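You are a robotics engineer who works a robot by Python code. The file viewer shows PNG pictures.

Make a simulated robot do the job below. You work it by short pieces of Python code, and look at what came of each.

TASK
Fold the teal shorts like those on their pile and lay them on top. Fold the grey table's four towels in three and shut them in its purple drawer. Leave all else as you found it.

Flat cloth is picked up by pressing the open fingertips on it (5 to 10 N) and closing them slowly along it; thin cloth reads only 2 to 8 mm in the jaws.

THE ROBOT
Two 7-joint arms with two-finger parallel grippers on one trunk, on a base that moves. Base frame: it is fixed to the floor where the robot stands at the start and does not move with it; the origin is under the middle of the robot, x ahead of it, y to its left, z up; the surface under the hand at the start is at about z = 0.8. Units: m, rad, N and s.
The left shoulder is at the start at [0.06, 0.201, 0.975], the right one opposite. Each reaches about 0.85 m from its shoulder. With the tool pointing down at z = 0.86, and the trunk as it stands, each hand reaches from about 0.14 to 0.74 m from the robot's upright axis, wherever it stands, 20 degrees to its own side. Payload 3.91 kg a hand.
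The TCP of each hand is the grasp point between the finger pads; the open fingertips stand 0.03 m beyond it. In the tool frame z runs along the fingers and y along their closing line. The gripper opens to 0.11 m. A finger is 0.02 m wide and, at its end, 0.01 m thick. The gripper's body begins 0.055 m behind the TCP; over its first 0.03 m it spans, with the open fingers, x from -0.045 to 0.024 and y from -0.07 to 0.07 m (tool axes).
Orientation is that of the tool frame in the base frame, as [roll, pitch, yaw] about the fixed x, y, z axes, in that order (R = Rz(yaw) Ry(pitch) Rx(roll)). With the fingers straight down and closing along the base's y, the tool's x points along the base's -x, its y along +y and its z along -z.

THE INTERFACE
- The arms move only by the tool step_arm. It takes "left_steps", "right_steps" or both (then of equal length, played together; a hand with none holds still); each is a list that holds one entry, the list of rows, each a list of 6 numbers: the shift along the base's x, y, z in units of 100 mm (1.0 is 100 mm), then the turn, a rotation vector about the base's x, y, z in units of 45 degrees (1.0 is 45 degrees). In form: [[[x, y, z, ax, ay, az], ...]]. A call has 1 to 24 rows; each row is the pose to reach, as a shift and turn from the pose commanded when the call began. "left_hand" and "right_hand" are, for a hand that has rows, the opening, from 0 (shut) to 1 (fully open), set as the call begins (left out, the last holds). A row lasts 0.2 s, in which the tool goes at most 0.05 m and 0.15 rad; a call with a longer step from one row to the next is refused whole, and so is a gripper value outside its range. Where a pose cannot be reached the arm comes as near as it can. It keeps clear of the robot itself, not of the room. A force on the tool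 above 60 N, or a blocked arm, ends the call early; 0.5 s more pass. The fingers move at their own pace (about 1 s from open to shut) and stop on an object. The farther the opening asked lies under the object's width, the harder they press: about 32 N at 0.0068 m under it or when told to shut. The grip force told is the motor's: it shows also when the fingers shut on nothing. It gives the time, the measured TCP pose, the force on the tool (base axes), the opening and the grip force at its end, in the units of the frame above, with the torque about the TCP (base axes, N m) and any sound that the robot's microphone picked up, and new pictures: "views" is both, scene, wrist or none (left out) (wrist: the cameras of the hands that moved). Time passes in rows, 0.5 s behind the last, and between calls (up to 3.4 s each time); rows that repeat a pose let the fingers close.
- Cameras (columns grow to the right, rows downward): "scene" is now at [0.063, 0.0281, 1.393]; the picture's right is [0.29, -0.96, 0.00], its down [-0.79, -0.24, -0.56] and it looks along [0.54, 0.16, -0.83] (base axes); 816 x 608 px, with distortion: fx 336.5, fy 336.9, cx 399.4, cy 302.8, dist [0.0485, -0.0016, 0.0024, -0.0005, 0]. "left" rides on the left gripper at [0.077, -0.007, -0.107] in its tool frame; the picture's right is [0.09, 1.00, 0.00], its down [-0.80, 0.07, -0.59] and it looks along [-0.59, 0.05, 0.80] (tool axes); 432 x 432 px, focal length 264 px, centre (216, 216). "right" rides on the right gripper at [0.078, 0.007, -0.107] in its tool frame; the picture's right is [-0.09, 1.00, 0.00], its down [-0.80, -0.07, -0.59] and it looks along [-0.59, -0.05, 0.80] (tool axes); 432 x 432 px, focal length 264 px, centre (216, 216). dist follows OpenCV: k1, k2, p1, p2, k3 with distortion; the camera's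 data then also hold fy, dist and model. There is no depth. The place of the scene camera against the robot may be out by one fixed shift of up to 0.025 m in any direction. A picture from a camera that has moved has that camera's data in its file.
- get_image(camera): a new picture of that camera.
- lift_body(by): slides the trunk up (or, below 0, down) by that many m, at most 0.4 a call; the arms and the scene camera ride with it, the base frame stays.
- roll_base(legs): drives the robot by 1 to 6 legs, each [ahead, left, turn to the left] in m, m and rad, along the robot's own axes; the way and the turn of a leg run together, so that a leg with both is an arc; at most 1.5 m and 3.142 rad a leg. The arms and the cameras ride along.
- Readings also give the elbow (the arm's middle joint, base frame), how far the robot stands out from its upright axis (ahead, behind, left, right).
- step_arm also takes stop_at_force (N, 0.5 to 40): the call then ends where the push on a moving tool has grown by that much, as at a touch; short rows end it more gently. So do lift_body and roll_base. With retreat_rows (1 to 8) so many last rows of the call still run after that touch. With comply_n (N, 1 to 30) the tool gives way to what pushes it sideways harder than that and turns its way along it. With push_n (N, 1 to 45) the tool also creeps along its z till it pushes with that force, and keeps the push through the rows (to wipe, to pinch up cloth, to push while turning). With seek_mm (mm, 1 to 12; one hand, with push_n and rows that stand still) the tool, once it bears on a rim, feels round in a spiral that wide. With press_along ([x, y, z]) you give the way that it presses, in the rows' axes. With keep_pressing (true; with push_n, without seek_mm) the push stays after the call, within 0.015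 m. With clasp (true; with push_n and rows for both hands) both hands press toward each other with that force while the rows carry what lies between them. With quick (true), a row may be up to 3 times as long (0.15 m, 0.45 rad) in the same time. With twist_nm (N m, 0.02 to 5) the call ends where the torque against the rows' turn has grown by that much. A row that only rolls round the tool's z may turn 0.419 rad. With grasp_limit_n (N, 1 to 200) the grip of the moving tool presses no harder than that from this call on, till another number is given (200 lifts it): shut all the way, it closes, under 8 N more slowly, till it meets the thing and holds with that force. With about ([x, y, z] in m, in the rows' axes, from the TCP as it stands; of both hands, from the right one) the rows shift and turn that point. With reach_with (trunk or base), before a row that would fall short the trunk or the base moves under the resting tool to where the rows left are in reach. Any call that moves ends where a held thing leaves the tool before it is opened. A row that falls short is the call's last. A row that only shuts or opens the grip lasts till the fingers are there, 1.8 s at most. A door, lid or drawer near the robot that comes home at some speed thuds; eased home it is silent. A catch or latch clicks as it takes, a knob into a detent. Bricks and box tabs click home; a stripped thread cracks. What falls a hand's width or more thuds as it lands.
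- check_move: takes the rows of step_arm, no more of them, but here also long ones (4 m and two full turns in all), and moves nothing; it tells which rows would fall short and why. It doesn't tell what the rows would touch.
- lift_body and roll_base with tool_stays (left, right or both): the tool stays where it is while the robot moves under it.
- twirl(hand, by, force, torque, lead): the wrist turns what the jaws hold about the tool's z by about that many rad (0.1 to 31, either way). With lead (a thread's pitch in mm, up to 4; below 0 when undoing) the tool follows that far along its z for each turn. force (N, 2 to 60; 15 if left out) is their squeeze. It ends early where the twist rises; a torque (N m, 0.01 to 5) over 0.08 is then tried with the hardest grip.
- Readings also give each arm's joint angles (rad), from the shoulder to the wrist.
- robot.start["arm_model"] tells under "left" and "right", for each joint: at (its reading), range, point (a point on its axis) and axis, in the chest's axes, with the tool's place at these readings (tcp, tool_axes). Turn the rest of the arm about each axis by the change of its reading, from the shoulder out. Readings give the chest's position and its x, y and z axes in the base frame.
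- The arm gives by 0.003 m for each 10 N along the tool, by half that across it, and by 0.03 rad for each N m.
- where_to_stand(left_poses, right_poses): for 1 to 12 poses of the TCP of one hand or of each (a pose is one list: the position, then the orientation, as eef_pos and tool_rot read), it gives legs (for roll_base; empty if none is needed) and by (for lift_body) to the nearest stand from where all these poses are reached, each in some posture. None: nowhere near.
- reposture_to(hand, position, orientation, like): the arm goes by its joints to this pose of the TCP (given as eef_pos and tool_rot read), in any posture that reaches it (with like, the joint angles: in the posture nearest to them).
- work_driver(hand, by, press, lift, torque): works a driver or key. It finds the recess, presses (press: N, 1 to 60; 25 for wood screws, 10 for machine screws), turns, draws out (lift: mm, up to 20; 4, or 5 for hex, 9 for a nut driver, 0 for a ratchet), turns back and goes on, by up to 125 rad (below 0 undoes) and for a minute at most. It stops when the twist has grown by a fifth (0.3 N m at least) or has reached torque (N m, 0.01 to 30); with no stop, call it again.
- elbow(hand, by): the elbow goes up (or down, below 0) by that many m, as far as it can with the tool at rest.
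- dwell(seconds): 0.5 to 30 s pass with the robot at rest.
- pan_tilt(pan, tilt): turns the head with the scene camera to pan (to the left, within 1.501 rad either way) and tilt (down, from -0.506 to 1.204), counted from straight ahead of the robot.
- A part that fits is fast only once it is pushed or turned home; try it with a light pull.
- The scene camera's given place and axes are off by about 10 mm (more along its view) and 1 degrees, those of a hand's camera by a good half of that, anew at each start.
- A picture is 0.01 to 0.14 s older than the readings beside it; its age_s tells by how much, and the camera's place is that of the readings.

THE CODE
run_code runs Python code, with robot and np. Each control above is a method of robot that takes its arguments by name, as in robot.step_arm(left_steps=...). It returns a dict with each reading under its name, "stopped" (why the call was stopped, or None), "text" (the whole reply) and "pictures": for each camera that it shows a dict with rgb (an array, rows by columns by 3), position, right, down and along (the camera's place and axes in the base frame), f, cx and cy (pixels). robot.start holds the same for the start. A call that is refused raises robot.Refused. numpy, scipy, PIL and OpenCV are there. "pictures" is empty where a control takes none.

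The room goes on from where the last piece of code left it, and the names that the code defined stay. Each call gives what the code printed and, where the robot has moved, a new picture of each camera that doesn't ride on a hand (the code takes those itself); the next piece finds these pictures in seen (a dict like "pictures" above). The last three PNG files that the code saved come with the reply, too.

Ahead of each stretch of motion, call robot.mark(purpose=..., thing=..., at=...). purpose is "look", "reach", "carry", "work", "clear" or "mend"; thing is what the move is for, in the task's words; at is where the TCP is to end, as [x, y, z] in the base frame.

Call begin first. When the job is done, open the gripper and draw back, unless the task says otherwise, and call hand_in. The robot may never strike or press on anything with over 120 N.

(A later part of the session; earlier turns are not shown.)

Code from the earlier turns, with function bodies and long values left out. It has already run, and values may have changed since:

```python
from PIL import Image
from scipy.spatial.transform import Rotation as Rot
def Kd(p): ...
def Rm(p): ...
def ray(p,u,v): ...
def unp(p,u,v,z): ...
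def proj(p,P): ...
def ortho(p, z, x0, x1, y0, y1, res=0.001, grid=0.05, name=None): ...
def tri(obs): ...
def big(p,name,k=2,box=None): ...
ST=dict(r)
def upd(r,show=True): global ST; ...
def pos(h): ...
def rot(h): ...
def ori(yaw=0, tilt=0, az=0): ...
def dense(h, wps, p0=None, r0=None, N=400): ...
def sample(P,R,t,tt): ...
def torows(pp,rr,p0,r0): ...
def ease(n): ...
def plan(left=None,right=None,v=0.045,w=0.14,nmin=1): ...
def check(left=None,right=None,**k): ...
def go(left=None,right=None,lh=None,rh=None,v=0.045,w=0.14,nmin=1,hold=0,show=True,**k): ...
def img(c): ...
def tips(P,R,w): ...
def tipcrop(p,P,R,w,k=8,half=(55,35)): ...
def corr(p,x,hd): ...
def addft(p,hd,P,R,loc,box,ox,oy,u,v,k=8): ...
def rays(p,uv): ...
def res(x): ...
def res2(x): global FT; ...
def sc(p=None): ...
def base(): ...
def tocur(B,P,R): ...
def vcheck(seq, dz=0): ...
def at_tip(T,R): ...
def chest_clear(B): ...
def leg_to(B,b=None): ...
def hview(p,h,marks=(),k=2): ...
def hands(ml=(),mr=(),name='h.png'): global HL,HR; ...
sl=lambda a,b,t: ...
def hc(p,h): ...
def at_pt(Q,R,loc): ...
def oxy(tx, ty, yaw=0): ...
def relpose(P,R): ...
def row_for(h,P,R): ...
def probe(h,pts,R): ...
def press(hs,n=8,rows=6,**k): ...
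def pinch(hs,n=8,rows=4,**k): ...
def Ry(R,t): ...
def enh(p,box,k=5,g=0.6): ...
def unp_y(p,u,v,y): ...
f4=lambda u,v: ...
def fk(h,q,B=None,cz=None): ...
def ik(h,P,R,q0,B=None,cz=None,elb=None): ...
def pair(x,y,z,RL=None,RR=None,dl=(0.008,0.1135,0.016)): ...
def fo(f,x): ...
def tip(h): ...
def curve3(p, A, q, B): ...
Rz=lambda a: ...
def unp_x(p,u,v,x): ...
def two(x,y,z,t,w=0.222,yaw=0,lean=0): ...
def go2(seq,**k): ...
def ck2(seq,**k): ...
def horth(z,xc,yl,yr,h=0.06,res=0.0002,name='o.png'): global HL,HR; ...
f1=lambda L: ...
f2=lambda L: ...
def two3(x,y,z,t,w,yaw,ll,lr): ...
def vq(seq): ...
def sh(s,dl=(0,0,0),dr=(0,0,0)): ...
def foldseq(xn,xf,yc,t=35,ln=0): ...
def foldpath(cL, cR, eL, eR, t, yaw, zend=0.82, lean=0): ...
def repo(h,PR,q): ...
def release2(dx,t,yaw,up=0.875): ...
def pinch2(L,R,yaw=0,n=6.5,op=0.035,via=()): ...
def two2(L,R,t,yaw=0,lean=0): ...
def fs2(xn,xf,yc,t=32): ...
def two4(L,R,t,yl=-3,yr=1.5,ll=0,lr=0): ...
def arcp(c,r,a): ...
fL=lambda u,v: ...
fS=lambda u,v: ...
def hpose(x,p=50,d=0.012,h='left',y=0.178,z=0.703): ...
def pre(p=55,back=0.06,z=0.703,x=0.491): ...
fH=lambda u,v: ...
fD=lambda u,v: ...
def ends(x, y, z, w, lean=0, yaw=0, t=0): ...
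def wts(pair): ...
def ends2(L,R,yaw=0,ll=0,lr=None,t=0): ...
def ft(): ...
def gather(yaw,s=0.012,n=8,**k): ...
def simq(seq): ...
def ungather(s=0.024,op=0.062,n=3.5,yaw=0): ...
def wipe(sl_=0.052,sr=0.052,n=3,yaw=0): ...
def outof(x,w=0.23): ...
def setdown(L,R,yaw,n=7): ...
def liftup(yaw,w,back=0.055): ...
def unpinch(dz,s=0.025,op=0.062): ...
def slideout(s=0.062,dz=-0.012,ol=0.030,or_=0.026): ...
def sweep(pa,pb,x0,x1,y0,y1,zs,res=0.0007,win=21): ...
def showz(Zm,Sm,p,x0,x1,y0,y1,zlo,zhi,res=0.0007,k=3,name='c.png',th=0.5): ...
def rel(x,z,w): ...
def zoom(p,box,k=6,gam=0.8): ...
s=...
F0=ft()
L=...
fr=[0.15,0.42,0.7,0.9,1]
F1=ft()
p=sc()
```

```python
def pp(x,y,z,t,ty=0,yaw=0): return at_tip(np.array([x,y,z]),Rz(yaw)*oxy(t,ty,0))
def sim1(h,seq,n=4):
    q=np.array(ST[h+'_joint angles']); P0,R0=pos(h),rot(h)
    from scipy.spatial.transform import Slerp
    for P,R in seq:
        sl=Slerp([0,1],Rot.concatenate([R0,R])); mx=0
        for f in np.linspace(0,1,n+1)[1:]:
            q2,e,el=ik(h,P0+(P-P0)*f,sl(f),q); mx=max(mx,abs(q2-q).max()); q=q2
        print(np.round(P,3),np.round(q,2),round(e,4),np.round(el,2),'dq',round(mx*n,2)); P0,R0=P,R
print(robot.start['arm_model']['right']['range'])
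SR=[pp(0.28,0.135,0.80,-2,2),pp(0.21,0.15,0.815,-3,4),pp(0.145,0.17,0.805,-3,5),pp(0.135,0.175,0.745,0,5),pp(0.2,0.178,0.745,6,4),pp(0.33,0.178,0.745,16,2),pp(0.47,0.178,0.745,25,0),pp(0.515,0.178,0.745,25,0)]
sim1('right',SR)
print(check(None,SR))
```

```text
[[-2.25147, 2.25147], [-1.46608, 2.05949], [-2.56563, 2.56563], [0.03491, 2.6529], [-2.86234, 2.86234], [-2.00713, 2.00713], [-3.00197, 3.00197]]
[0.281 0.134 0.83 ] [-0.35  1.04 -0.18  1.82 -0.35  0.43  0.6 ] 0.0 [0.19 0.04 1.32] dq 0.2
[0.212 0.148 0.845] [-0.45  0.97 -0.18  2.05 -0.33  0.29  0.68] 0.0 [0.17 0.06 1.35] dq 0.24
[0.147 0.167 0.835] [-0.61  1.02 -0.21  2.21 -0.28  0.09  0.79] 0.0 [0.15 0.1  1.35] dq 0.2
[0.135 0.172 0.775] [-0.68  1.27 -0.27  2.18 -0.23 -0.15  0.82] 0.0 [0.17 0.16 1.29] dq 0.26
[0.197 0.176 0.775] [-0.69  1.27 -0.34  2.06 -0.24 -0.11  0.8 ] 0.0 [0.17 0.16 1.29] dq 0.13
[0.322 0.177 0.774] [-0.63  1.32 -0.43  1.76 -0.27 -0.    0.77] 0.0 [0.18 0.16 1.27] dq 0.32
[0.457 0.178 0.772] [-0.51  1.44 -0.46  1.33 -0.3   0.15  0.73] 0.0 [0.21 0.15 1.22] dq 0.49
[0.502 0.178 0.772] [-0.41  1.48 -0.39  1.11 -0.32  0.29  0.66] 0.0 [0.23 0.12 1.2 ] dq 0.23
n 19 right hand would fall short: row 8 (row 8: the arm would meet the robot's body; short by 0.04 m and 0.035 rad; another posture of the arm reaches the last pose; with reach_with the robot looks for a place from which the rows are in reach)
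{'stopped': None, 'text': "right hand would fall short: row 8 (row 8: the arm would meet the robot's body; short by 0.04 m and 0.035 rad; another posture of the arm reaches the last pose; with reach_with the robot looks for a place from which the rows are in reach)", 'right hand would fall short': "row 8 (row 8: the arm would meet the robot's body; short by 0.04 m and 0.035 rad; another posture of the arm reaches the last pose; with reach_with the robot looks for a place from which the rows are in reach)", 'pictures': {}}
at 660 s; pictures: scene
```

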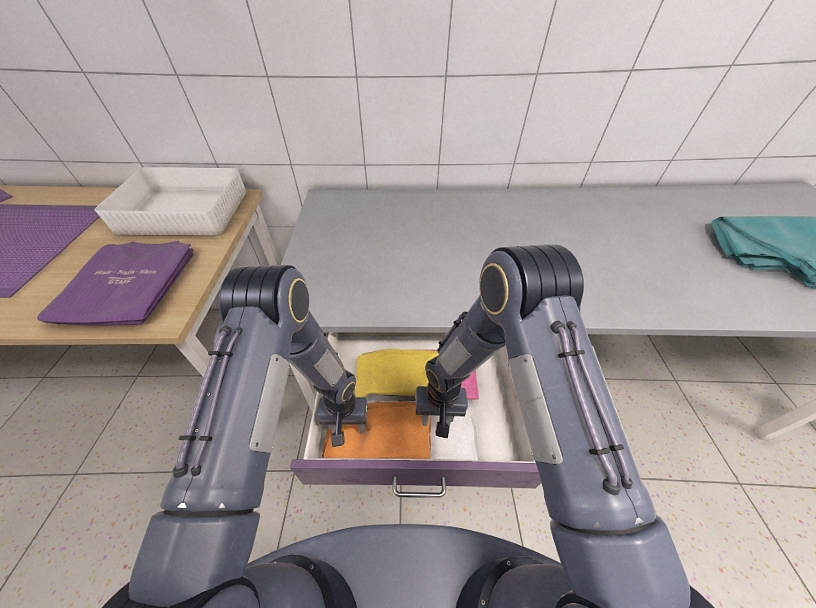

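```python
for y,ty in [(0.15,15),(0.13,12),(0.16,22),(0.10,8)]:
    SR=[pp(0.28,0.135,0.80,-2,4),pp(0.21,(0.135+y)/2,0.815,-3,ty*0.7),pp(0.145,y,0.805,-3,ty),pp(0.135,y,0.745,0,ty),pp(0.2,y,0.745,6,ty),pp(0.33,y,0.745,16,ty),pp(0.47,y,0.745,25,ty),pp(0.515,y,0.745,25,ty)]
    print(y,ty); sim1('right',SR); check(None,SR)
```

```text
0.15 15
[0.281 0.133 0.83 ] [-0.31  1.03 -0.15  1.83 -0.35  0.41  0.58] 0.0 [0.19 0.03 1.32] dq 0.22
[0.212 0.137 0.844] [-0.28  0.93 -0.09  2.09 -0.34  0.23  0.57] 0.0 [0.18 0.01 1.34] dq 0.27
[0.147 0.142 0.834] [-0.29  0.96 -0.11  2.29 -0.34 -0.04  0.58] 0.0 [0.18 0.02 1.33] dq 0.29
[0.135 0.142 0.774] [-0.33  1.21 -0.19  2.26 -0.31 -0.32  0.56] 0.0 [0.22 0.06 1.27] dq 0.29
[0.197 0.142 0.774] [-0.31  1.18 -0.21  2.14 -0.33 -0.27  0.55] 0.0 [0.22 0.05 1.28] dq 0.12
[0.322 0.142 0.773] [-0.24  1.19 -0.21  1.85 -0.38 -0.16  0.53] 0.0 [0.22 0.03 1.27] dq 0.32
[0.457 0.142 0.771] [-0.12  1.3  -0.12  1.42 -0.44 -0.    0.48] 0.0 [0.24 0.01 1.22] dq 0.47
[0.502 0.142 0.771] [-0.04  1.36 -0.02  1.21 -0.47  0.16  0.42] 0.0 [ 0.25 -0.    1.2 ] dq 0.22
n 19 right hand would fall short: row 8 (row 8: the arm would meet the robot's body; short by 0.041 m and 0.035 rad; another posture of the arm reaches the last pose; with reach_with the robot looks for a place from which the rows are in reach)
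0.13 12
[0.281 0.133 0.83 ] [-0.31  1.03 -0.15  1.83 -0.35  0.41  0.58] 0.0 [0.19 0.03 1.32] dq 0.22
[0.212 0.128 0.845] [-0.3   0.92 -0.13  2.09 -0.35  0.24  0.58] 0.0 [0.18 0.01 1.34] dq 0.27
[0.147 0.124 0.834] [-0.32  0.95 -0.16  2.3  -0.35 -0.02  0.59] 0.0 [0.18 0.02 1.34] dq 0.28
[0.135 0.124 0.774] [-0.36  1.2  -0.25  2.27 -0.32 -0.3   0.57] 0.0 [0.21 0.07 1.28] dq 0.3
[0.197 0.124 0.774] [-0.34  1.17 -0.27  2.16 -0.33 -0.26  0.56] 0.0 [0.21 0.06 1.28] dq 0.12
[0.322 0.124 0.773] [-0.27  1.19 -0.26  1.86 -0.38 -0.15  0.54] 0.0 [0.22 0.04 1.27] dq 0.32
[0.457 0.124 0.772] [-0.14  1.29 -0.18  1.43 -0.44  0.    0.5 ] 0.0 [0.24 0.02 1.23] dq 0.47
[0.502 0.124 0.772] [-0.06  1.35 -0.08  1.22 -0.47  0.16  0.44] 0.0 [0.25 0.   1.2 ] dq 0.22
n 19 right hand would fall short: row 8 (row 8: the arm would meet the robot's body; short by 0.04 m and 0.035 rad; another posture of the arm reaches the last pose; with reach_with the robot looks for a place from which the rows are in reach)
0.16 22
[0.281 0.133 0.83 ] [-0.31  1.03 -0.15  1.83 -0.35  0.41  0.58] 0.0 [0.19 0.03 1.32] dq 0.22
[0.212 0.14  0.844] [-0.15  0.92 -0.01  2.1  -0.34  0.2   0.5 ] 0.0 [ 0.18 -0.02  1.33] dq 0.28
[0.147 0.149 0.833] [-0.1   0.97  0.01  2.29 -0.36 -0.08  0.48] 0.0 [ 0.2  -0.03  1.31] dq 0.3
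[0.135 0.149 0.773] [-0.13  1.21 -0.09  2.26 -0.35 -0.35  0.43] 0.0 [0.23 0.   1.25] dq 0.28
[0.197 0.149 0.773] [-0.11  1.17 -0.09  2.14 -0.37 -0.3   0.43] 0.0 [ 0.23 -0.01  1.26] dq 0.12
[0.322 0.149 0.772] [-0.05  1.18 -0.05  1.84 -0.42 -0.18  0.42] 0.0 [ 0.23 -0.02  1.25] dq 0.32
[0.458 0.149 0.77 ] [ 0.05  1.3   0.07  1.41 -0.49 -0.    0.38] 0.0 [ 0.24 -0.04  1.2 ] dq 0.48
[0.503 0.149 0.77 ] [ 0.11  1.38  0.18  1.2  -0.52  0.16  0.32] 0.0 [ 0.25 -0.05  1.17] dq 0.22
n 19 right hand would fall short: row 8 (row 8: the arm would meet the robot's body; short by 0.041 m and 0.035 rad; another posture of the arm reaches the last pose; with reach_with the robot looks for a place from which the rows are in reach)
0.1 8
[0.281 0.133 0.83 ] [-0.31  1.03 -0.15  1.83 -0.35  0.41  0.58] 0.0 [0.19 0.03 1.32] dq 0.22
[0.212 0.115 0.845] [-0.34  0.92 -0.18  2.09 -0.36  0.26  0.6 ] 0.0 [0.17 0.02 1.35] dq 0.28
[0.147 0.096 0.835] [-0.34  0.93 -0.25  2.32 -0.39  0.    0.59] 0.0 [0.17 0.02 1.35] dq 0.27
[0.135 0.096 0.775] [-0.38  1.2  -0.32  2.29 -0.34 -0.29  0.58] 0.0 [0.21 0.07 1.28] dq 0.31
[0.197 0.096 0.775] [-0.37  1.17 -0.34  2.17 -0.35 -0.25  0.57] 0.0 [0.21 0.07 1.29] dq 0.12
[0.322 0.096 0.774] [-0.29  1.18 -0.34  1.87 -0.4  -0.15  0.56] 0.0 [0.22 0.05 1.28] dq 0.32
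[0.457 0.096 0.772] [-0.17  1.28 -0.25  1.45 -0.45  0.01  0.52] 0.0 [0.24 0.02 1.23] dq 0.47
[0.502 0.096 0.772] [-0.08  1.33 -0.15  1.24 -0.47  0.16  0.46] 0.0 [0.25 0.01 1.21] dq 0.22
n 19 right hand would fall short: row 8 (row 8: the arm would meet the robot's body; short by 0.043 m and 0.035 rad; another posture of the arm reaches the last pose; with reach_with the robot looks for a place from which the rows are in reach)
at 660 s; pictures: scene
```

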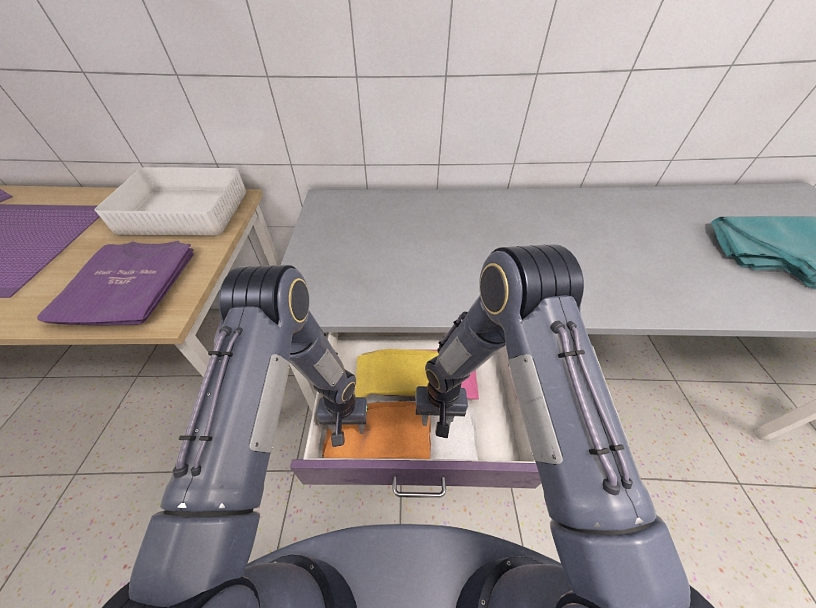

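```python
for y,ty,t0 in [(0.15,6,-22),(0.14,6,-16),(0.15,10,-26)]:
    SR=[pp(0.28,0.135,0.80,-4,3),pp(0.20,(0.135+y)/2,0.815,t0*0.5,ty*0.7),pp(0.135,y,0.80,t0*0.8,ty),pp(0.125,y,0.75,t0,ty),pp(0.2,y,0.748,t0*0.65,ty),pp(0.33,y,0.745,0,ty),pp(0.47,y,0.745,15,ty),pp(0.515,y,0.745,18,ty)]
    print(y,ty,t0); sim1('right',SR); check(None,SR)
```

```text
0.15 6 -22
[0.282 0.133 0.83 ] [-0.31  1.04 -0.14  1.79 -0.34  0.47  0.57] 0.0 [0.2  0.03 1.32] dq 0.21
[0.206 0.14  0.844] [-0.32  0.97 -0.09  1.98 -0.3   0.47  0.6 ] 0.0 [0.18 0.03 1.33] dq 0.19
[0.144 0.147 0.828] [-0.29  1.03 -0.04  2.08 -0.27  0.4   0.6 ] 0.0 [0.19 0.03 1.32] dq 0.11
[0.136 0.147 0.778] [-0.22  1.2  -0.03  1.99 -0.28  0.39  0.56] 0.0 [0.23 0.03 1.26] dq 0.18
[0.207 0.147 0.777] [-0.23  1.18 -0.06  1.85 -0.3   0.42  0.54] 0.0 [0.22 0.03 1.27] dq 0.14
[0.33  0.147 0.775] [-0.23  1.22 -0.12  1.6  -0.35  0.39  0.52] 0.0 [0.23 0.04 1.26] dq 0.27
[0.462 0.147 0.774] [-0.21  1.34 -0.15  1.24 -0.38  0.36  0.5 ] 0.0 [0.24 0.04 1.22] dq 0.4
[0.506 0.147 0.773] [-0.17  1.41 -0.13  1.06 -0.39  0.42  0.46] 0.0 [0.25 0.04 1.2 ] dq 0.19
n 19 every row is in reach
0.14 6 -16
[0.282 0.133 0.83 ] [-0.31  1.04 -0.14  1.79 -0.34  0.47  0.57] 0.0 [0.2  0.03 1.32] dq 0.21
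[0.204 0.135 0.845] [-0.36  0.96 -0.13  2.03 -0.32  0.39  0.62] 0.0 [0.18 0.03 1.34] dq 0.25
[0.142 0.137 0.829] [-0.34  1.   -0.1   2.16 -0.31  0.28  0.63] 0.0 [0.19 0.03 1.33] dq 0.14
[0.133 0.137 0.779] [-0.28  1.17 -0.1   2.08 -0.32  0.23  0.61] 0.0 [0.22 0.04 1.28] dq 0.18
[0.205 0.137 0.777] [-0.25  1.16 -0.11  1.92 -0.34  0.3   0.57] 0.0 [0.22 0.03 1.28] dq 0.17
[0.33  0.137 0.775] [-0.21  1.21 -0.11  1.61 -0.37  0.39  0.52] 0.0 [0.23 0.03 1.26] dq 0.34
[0.462 0.137 0.774] [-0.18  1.33 -0.14  1.25 -0.4   0.36  0.49] 0.0 [0.24 0.04 1.22] dq 0.4
[0.506 0.137 0.773] [-0.15  1.4  -0.12  1.07 -0.4   0.42  0.45] 0.0 [0.25 0.03 1.2 ] dq 0.19
n 19 every row is in reach
0.15 10 -26
[0.282 0.133 0.83 ] [-0.31  1.04 -0.14  1.79 -0.34  0.47  0.57] 0.0 [0.2  0.03 1.32] dq 0.21
[0.207 0.139 0.844] [-0.24  0.97 -0.04  1.96 -0.28  0.5   0.53] 0.0 [0.19 0.   1.33] dq 0.18
[0.146 0.145 0.828] [-0.17  1.03  0.03  2.06 -0.25  0.45  0.51] 0.0 [ 0.2  -0.01  1.31] dq 0.1
[0.138 0.145 0.777] [-0.1   1.21  0.03  1.94 -0.25  0.47  0.46] 0.0 [ 0.23 -0.    1.25] dq 0.18
[0.209 0.145 0.776] [-0.12  1.18 -0.    1.83 -0.28  0.46  0.45] 0.0 [ 0.23 -0.    1.26] dq 0.12
[0.33  0.145 0.775] [-0.15  1.2  -0.06  1.61 -0.33  0.36  0.45] 0.0 [0.23 0.01 1.26] dq 0.23
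[0.462 0.145 0.774] [-0.13  1.32 -0.08  1.26 -0.36  0.34  0.42] 0.0 [0.24 0.02 1.22] dq 0.4
[0.506 0.145 0.773] [-0.1   1.39 -0.06  1.08 -0.37  0.4   0.38] 0.0 [0.25 0.02 1.19] dq 0.19
n 19 every row is in reach
at 660 s; pictures: scene
```

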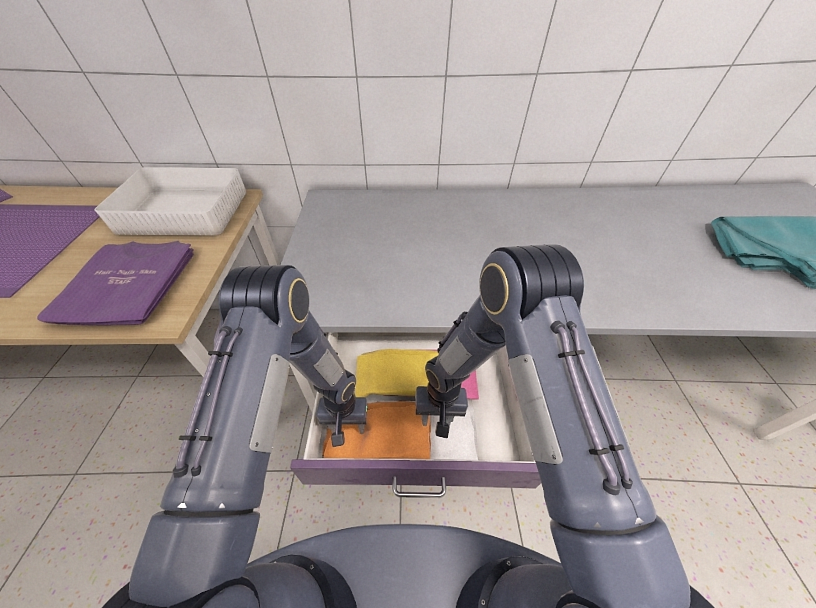

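```python
SL=[pp(0.28,0.355,0.70,-2,0),pp(0.28,0.36,0.80,-2,-2),pp(0.275,0.43,0.87,-3,-5),pp(0.27,0.50,0.89,-4,-6)]
SR=[pp(0.28,0.134,0.75,-2,2),pp(0.275,0.135,0.80,-4,3),pp(0.235,0.14,0.82,-7,4),pp(0.185,0.143,0.82,-10,4)]
s=list(zip(SL,SR))
robot.mark(purpose='clear',thing='orange towel',at=[float(x) for x in SL[-1][0]])
if ck2(s,v=0.04):
    r=go2(s,v=0.04)
    hands()
    p=sc(); Image.fromarray(ortho(p,0.675,0.12,0.62,-0.12,0.48,0.0006,0.05)).save('o.png')
```

```text
n 10 every row is in reach
t 662.8 stopped None base [-0.1433, 0.2049, 0.007] chest z 1.125
  left [0.2714, 0.5037, 0.9181] [-3.039, -0.072, 3.136] F [0.3, 1.5, 1.3] w 0.0602 g 0.1 el [0.096, 0.551, 1.371]
  right [0.1901, 0.1417, 0.8494] [3.075, -0.178, -3.135] F [-0.2, 0.5, -0.1] w 0.0448 g 0.0 el [0.174, 0.03, 1.344]
  ! left joints allow a turn about the tool's z of: [3.491, -4.189]
  ! right joints allow a turn about the tool's z of: [3.665, -4.363]
at 663 s; pictures: scene, h.png, o.png
```

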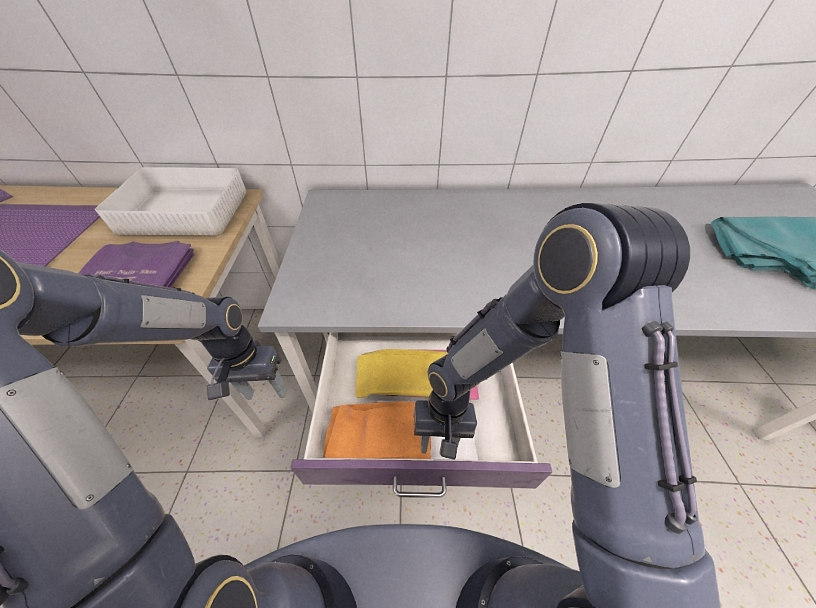

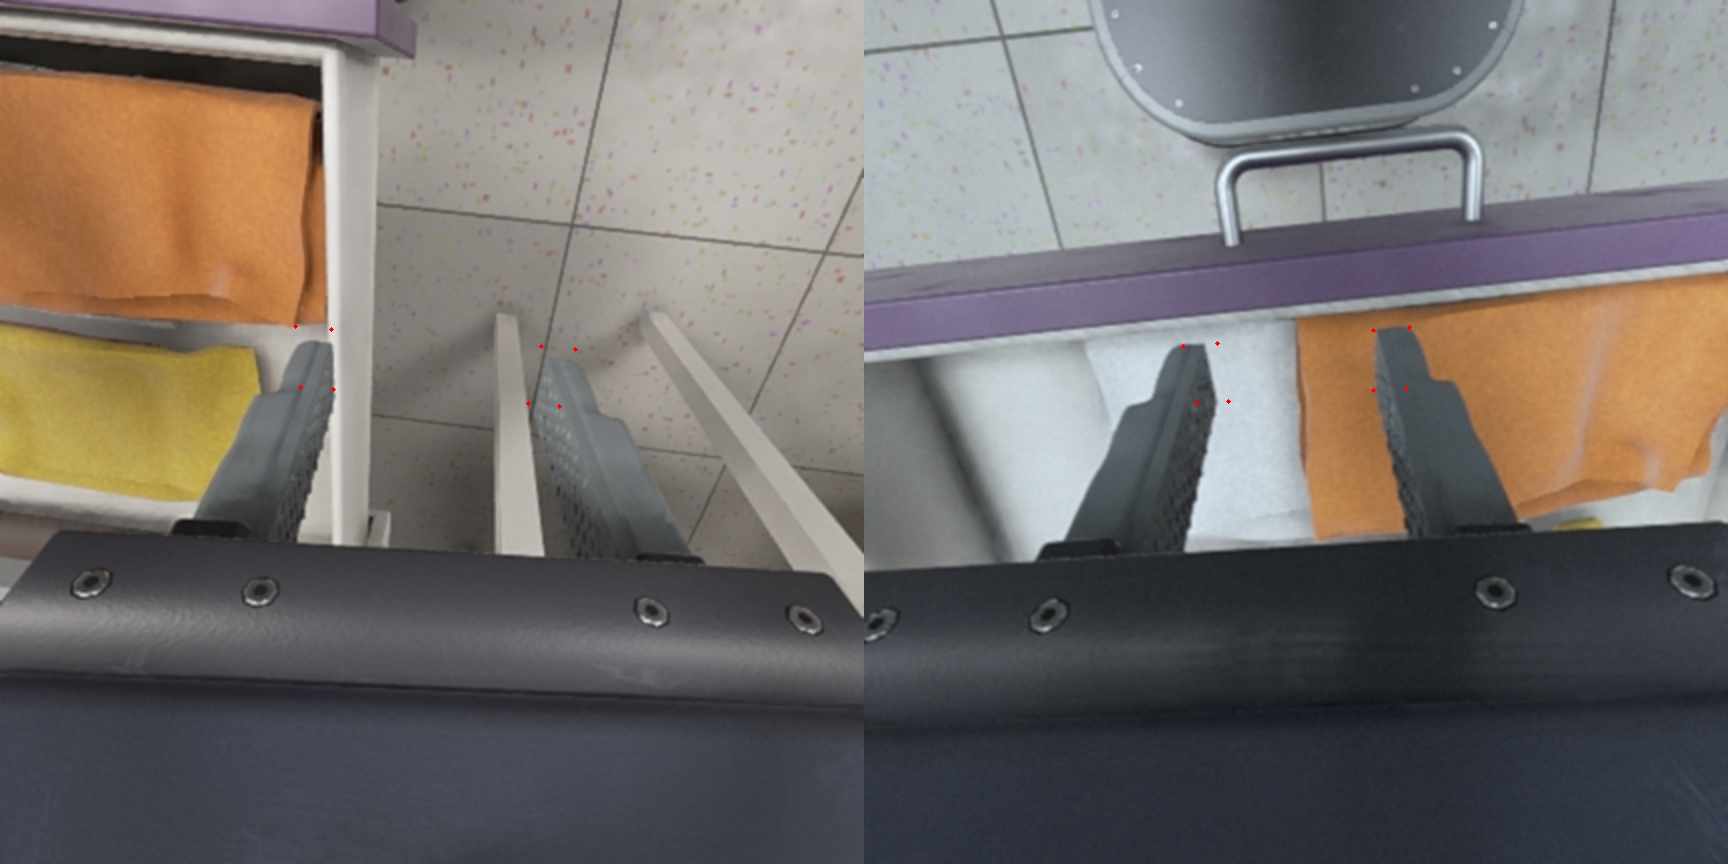

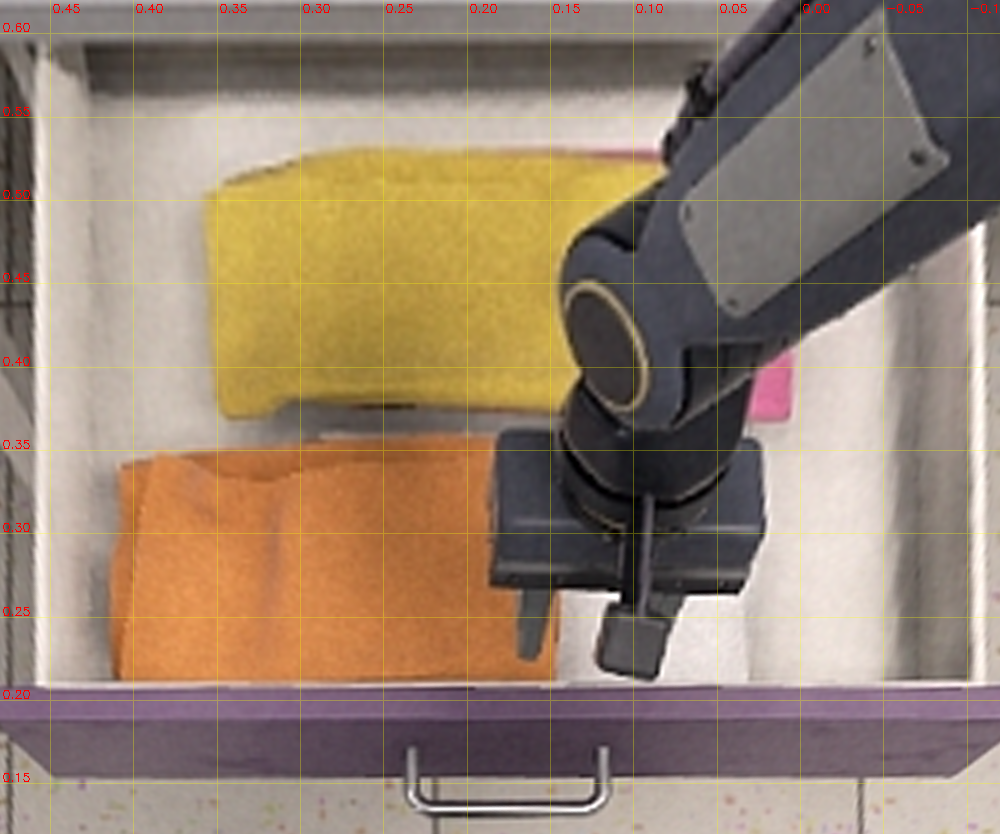

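```python
y=0.15; ty=4
S1=[pp(0.142,0.147,0.808,-14,ty),pp(0.124,y,0.775,-17,ty),pp(0.128,y,0.750,-18,ty),pp(0.141,y,0.748,-17,ty)]
S2=[pp(0.2,y,0.747,-12,ty),pp(0.33,y,0.745,1,ty),pp(0.45,y,0.745,14,ty),pp(0.49,y,0.745,18,ty)]
c=check(None,S1+S2,v=0.03)
if 'every row' in c['text']:
    robot.mark(purpose='reach',thing='purple drawer',at=[float(x) for x in S1[-1][0]])
    r=go(None,S1,v=0.024)
    F0=ft()
    if not r['stopped']:
        robot.mark(purpose='work',thing='purple drawer',at=[0.503,0.148,0.773])
        # smooth start and stop along the push
        xs=np.array([0.141,0.2,0.33,0.45,0.49]); zs=[0.748,0.747,0.745,0.745,0.745]; ts=[-17,-12,1,14,18]
        st=np.array([0.007,0.010,0.016,0.023,0.029,0.032,0.033,0.033,0.033,0.032,0.030,0.026,0.020,0.015,0.010]); X=0.141+np.cumsum(st)*(0.349/st.sum())
        PR=[pp(x,y,np.interp(x,xs,zs),np.interp(x,xs,ts),ty) for x in X]
        rows=torows(np.array([p_[0] for p_ in PR]),Rot.concatenate([p_[1] for p_ in PR]),pos('right'),rot('right'))
        r=upd(robot.step_arm(right_steps=[rows]))
        print(tip('right'),ft()['right']-F0['right']); print([l for l in r['text'].split('\n') if 'sound' in l])
    hands()
    p=sc(); big(p,'s.png',3,(260,260,600,440))
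```

```text
n 18 every row is in reach
t 664.6 stopped None base [-0.1433, 0.2049, 0.007] chest z 1.125
  left [0.2713, 0.5037, 0.9181] [-3.039, -0.072, 3.136] F [-0.2, 1.4, 1.3] w 0.0602 g 0.1 el [0.096, 0.551, 1.371]
  right [0.1502, 0.1477, 0.7764] [3.065, -0.3, -3.124] F [-0.3, 0.5, 0.0] w 0.0448 g 0.0 el [0.218, 0.05, 1.273]
  ! right joints allow a turn about the tool's z of: [3.665, -4.363]
t 668.1 stopped None base [-0.1433, 0.2049, 0.007] chest z 1.1243
  left [0.2714, 0.5037, 0.9181] [-3.039, -0.072, 3.136] F [0.0, 0.6, 1.1] w 0.0602 g 0.1 el [0.095, 0.551, 1.371]
  right [0.4783, 0.1487, 0.7725] [3.065, 0.304, 3.121] F [-5.3, 0.9, -3.1] w 0.0448 g 0.2 el [0.239, 0.057, 1.215]
  ! right joints allow a turn about the tool's z of: [3.491, -4.014]
[0.48729922 0.15081068 0.74395952] [-5.    0.4  -3.1   0.1   0.13 -0.15]
[]
at 668 s; pictures: scene, h.png, s.png
```

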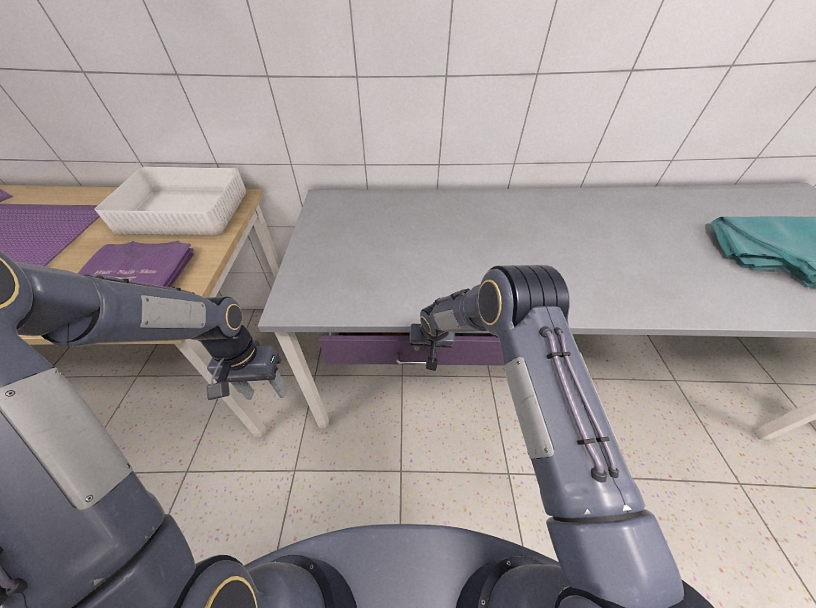

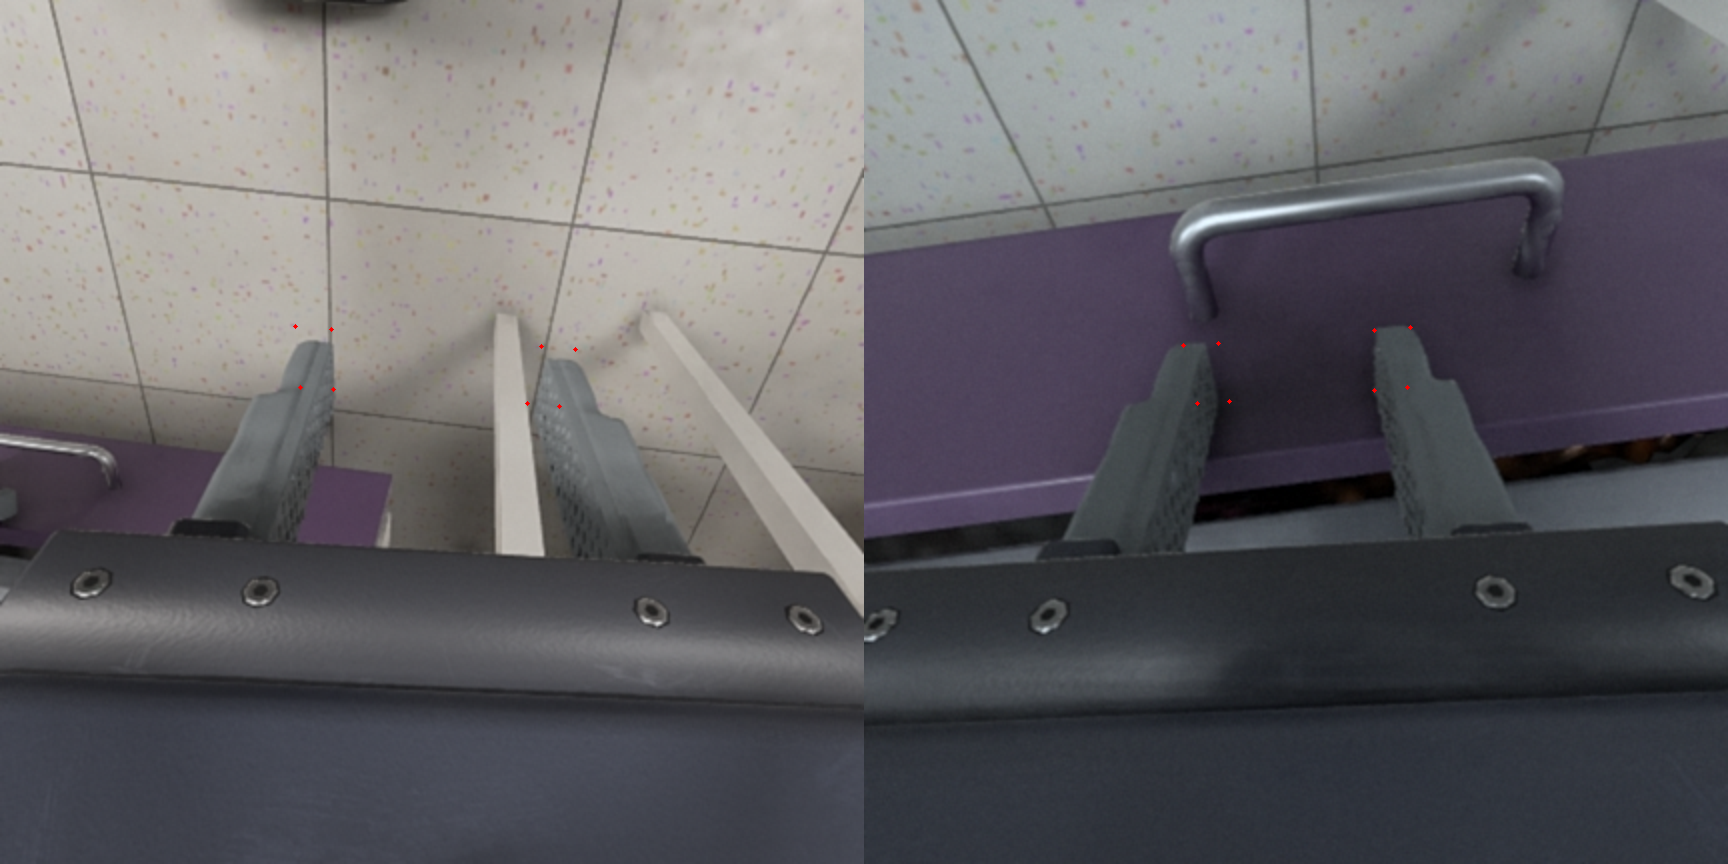

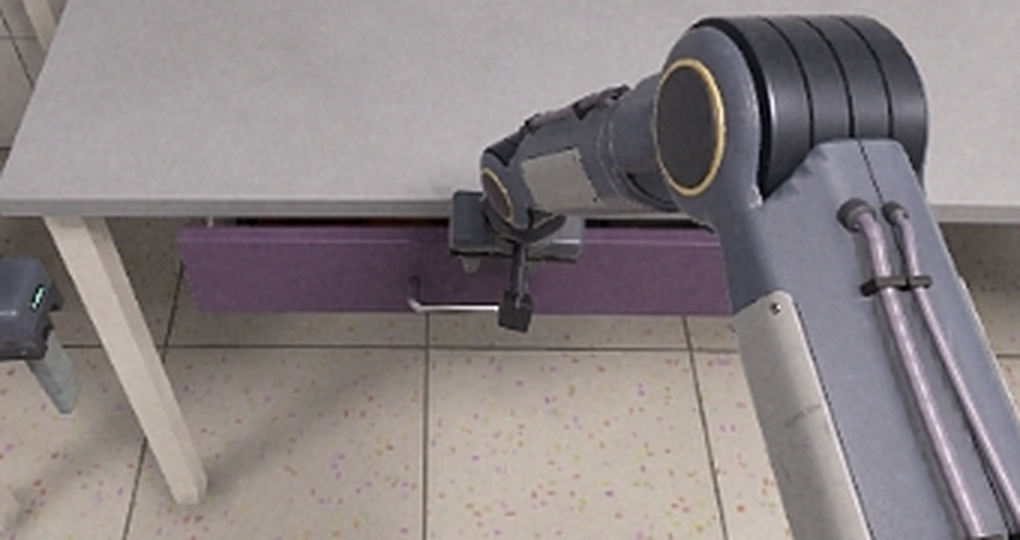

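```python
rows=[[0.045*(i+1),0,0,0,0,0] for i in range(9)]
r=upd(robot.step_arm(right_steps=[rows],stop_at_force=6))
print(r['text'][:900]); print(tip('right'),ft()['right']-F0['right'])
hands()
p=sc(); big(p,'s.png',3,(260,260,600,440))
```

```text
t 670.1 stopped stopped in row 8 (right hand): the force on the tool changed by as much as was asked; the commanded pose now lies on the row's line, as far along as the tool got base [-0.1432, 0.2049, 0.007] chest z 1.1243
  left [0.2716, 0.5037, 0.9179] [-3.039, -0.072, 3.136] F [-0.1, 0.5, 0.7] w 0.0602 g 0.2 el [0.096, 0.551, 1.37]
  right [0.5039, 0.1485, 0.7727] [3.067, 0.312, 3.124] F [-1.8, 0.8, -0.3] w 0.0448 g 0.1 el [0.244, 0.052, 1.199]
  ! right joints allow a turn about the tool's z of: [3.316, -3.84]
  ! heard: thud
  ! stopped in row 8 (right hand): the force on the tool changed by as much as was asked; the commanded pose now lies on the row's line, as far along as the tool got
time_s: 670.1
left_eef_pos: [0.2716, 0.5037, 0.9179]
left_tool_rot: [-3.039, -0.072, 3.136]
left_contact_force: [-0.1, 0.5, 0.7]
left_ft_torque: [-0.05, -0.03, 0.0]
left_gripper_width: 0.0602
left_gripper_force: 0.2
left_joint angles: [0.258, 0.597, -0.024, 1.864, -0.379, 0.716, 0.012]
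left_elbow: [0.096, 0.551, 1.37]
right_eef_pos: [0.5039, 0.1485, 0.7727]
right_tool_rot: [3.067, 0.312, 3.124]
right_contact_force: [-1.8, 0.8, -0.3]
right_ft_torque: [-0.05, -0.04, -0.05]
right_gripper_width: 0.0448
right_gripper_force: 0.1
right_joint angles: [-0.199, 1.407, -0.157, 1.075, -0.419, 0.426, 0.518]
right_elbow: [0.244, 0.052, 1.199]
right joints allow a turn about the tool's z of: [3.316, -3.84]
trunk travel left (down, up): [-0.569, 0.021]
robot x, y, heading: [-0.1432, 0.2049, 0.007]
stands out: [0.67, 0.29, 0.41, 0.29]
chest position: [-0.1417, 0.2065, 1.1243]
chest axes: [[0.9999, 0.0112
[0.51312118 0.15057381 0.74422775] [-1.5   0.3  -0.3   0.03 -0.02 -0.08]
at 670 s; pictures: scene, h.png, s.png
```

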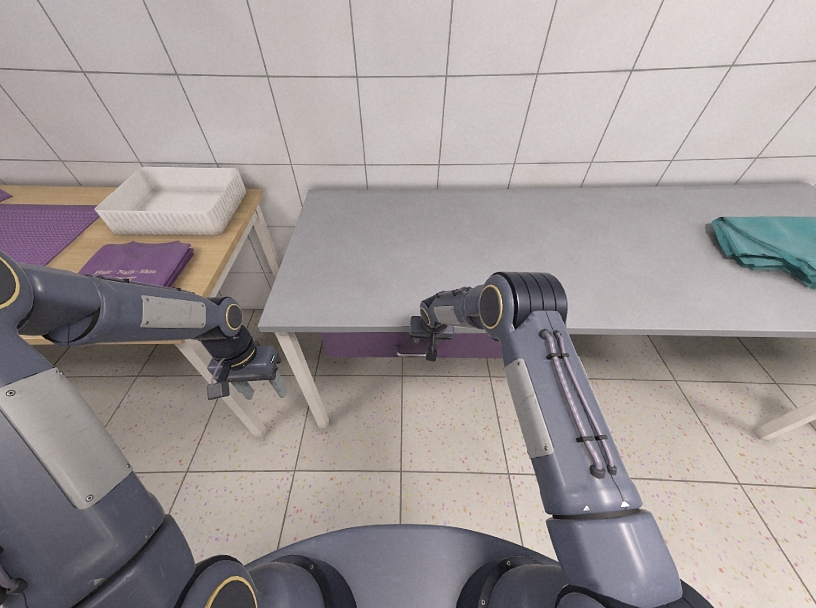

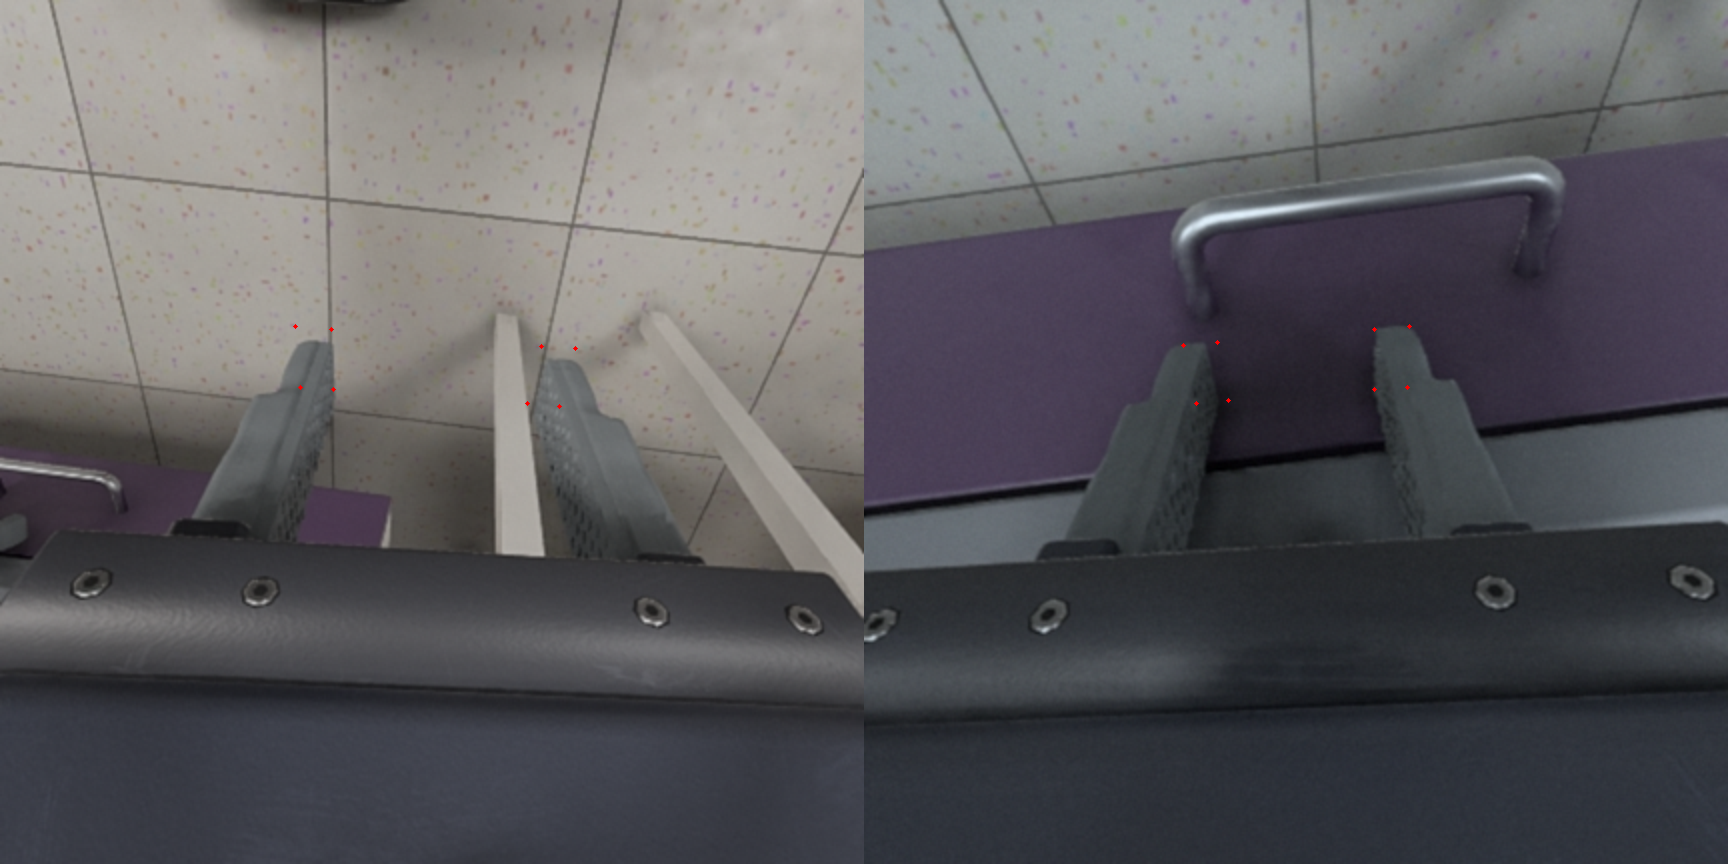

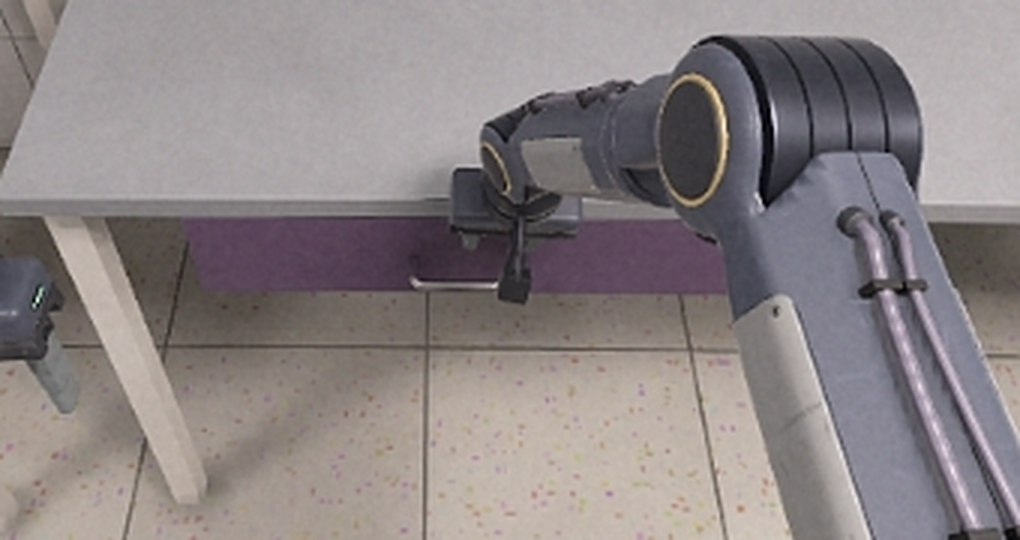

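```python
S3=[pp(0.475,0.145,0.76,14,4),pp(0.39,0.07,0.84,4,5),pp(0.28,-0.08,0.89,-4,6)]
robot.mark(purpose='clear',thing='purple drawer',at=[float(x) for x in S3[-1][0]])
c=check(None,S3,v=0.04)
if 'every row' in c['text']: r=go(None,S3,rh=0.7,v=0.04)
p=sc(); big(p,'s.png',3,(240,250,620,440))
hands()
Image.fromarray(np.vstack([robot.start['pictures']['scene']['rgb'],p['rgb']])).save('cmp.png')
```

```text
n 12 every row is in reach
t 673.1 stopped None base [-0.1433, 0.2049, 0.007] chest z 1.1243
  left [0.2715, 0.5031, 0.9182] [-3.04, -0.072, 3.136] F [0.1, 0.7, 1.0] w 0.0602 g 0.1 el [0.096, 0.551, 1.37]
  right [0.2826, -0.0838, 0.9209] [3.04, -0.059, -3.136] F [-0.4, 0.6, -0.7] w 0.0768 g 0.1 el [0.103, -0.131, 1.372]
  ! right joints allow a turn about the tool's z of: [4.189, -3.491]
at 673 s; pictures: scene, s.png, h.png, cmp.png
```

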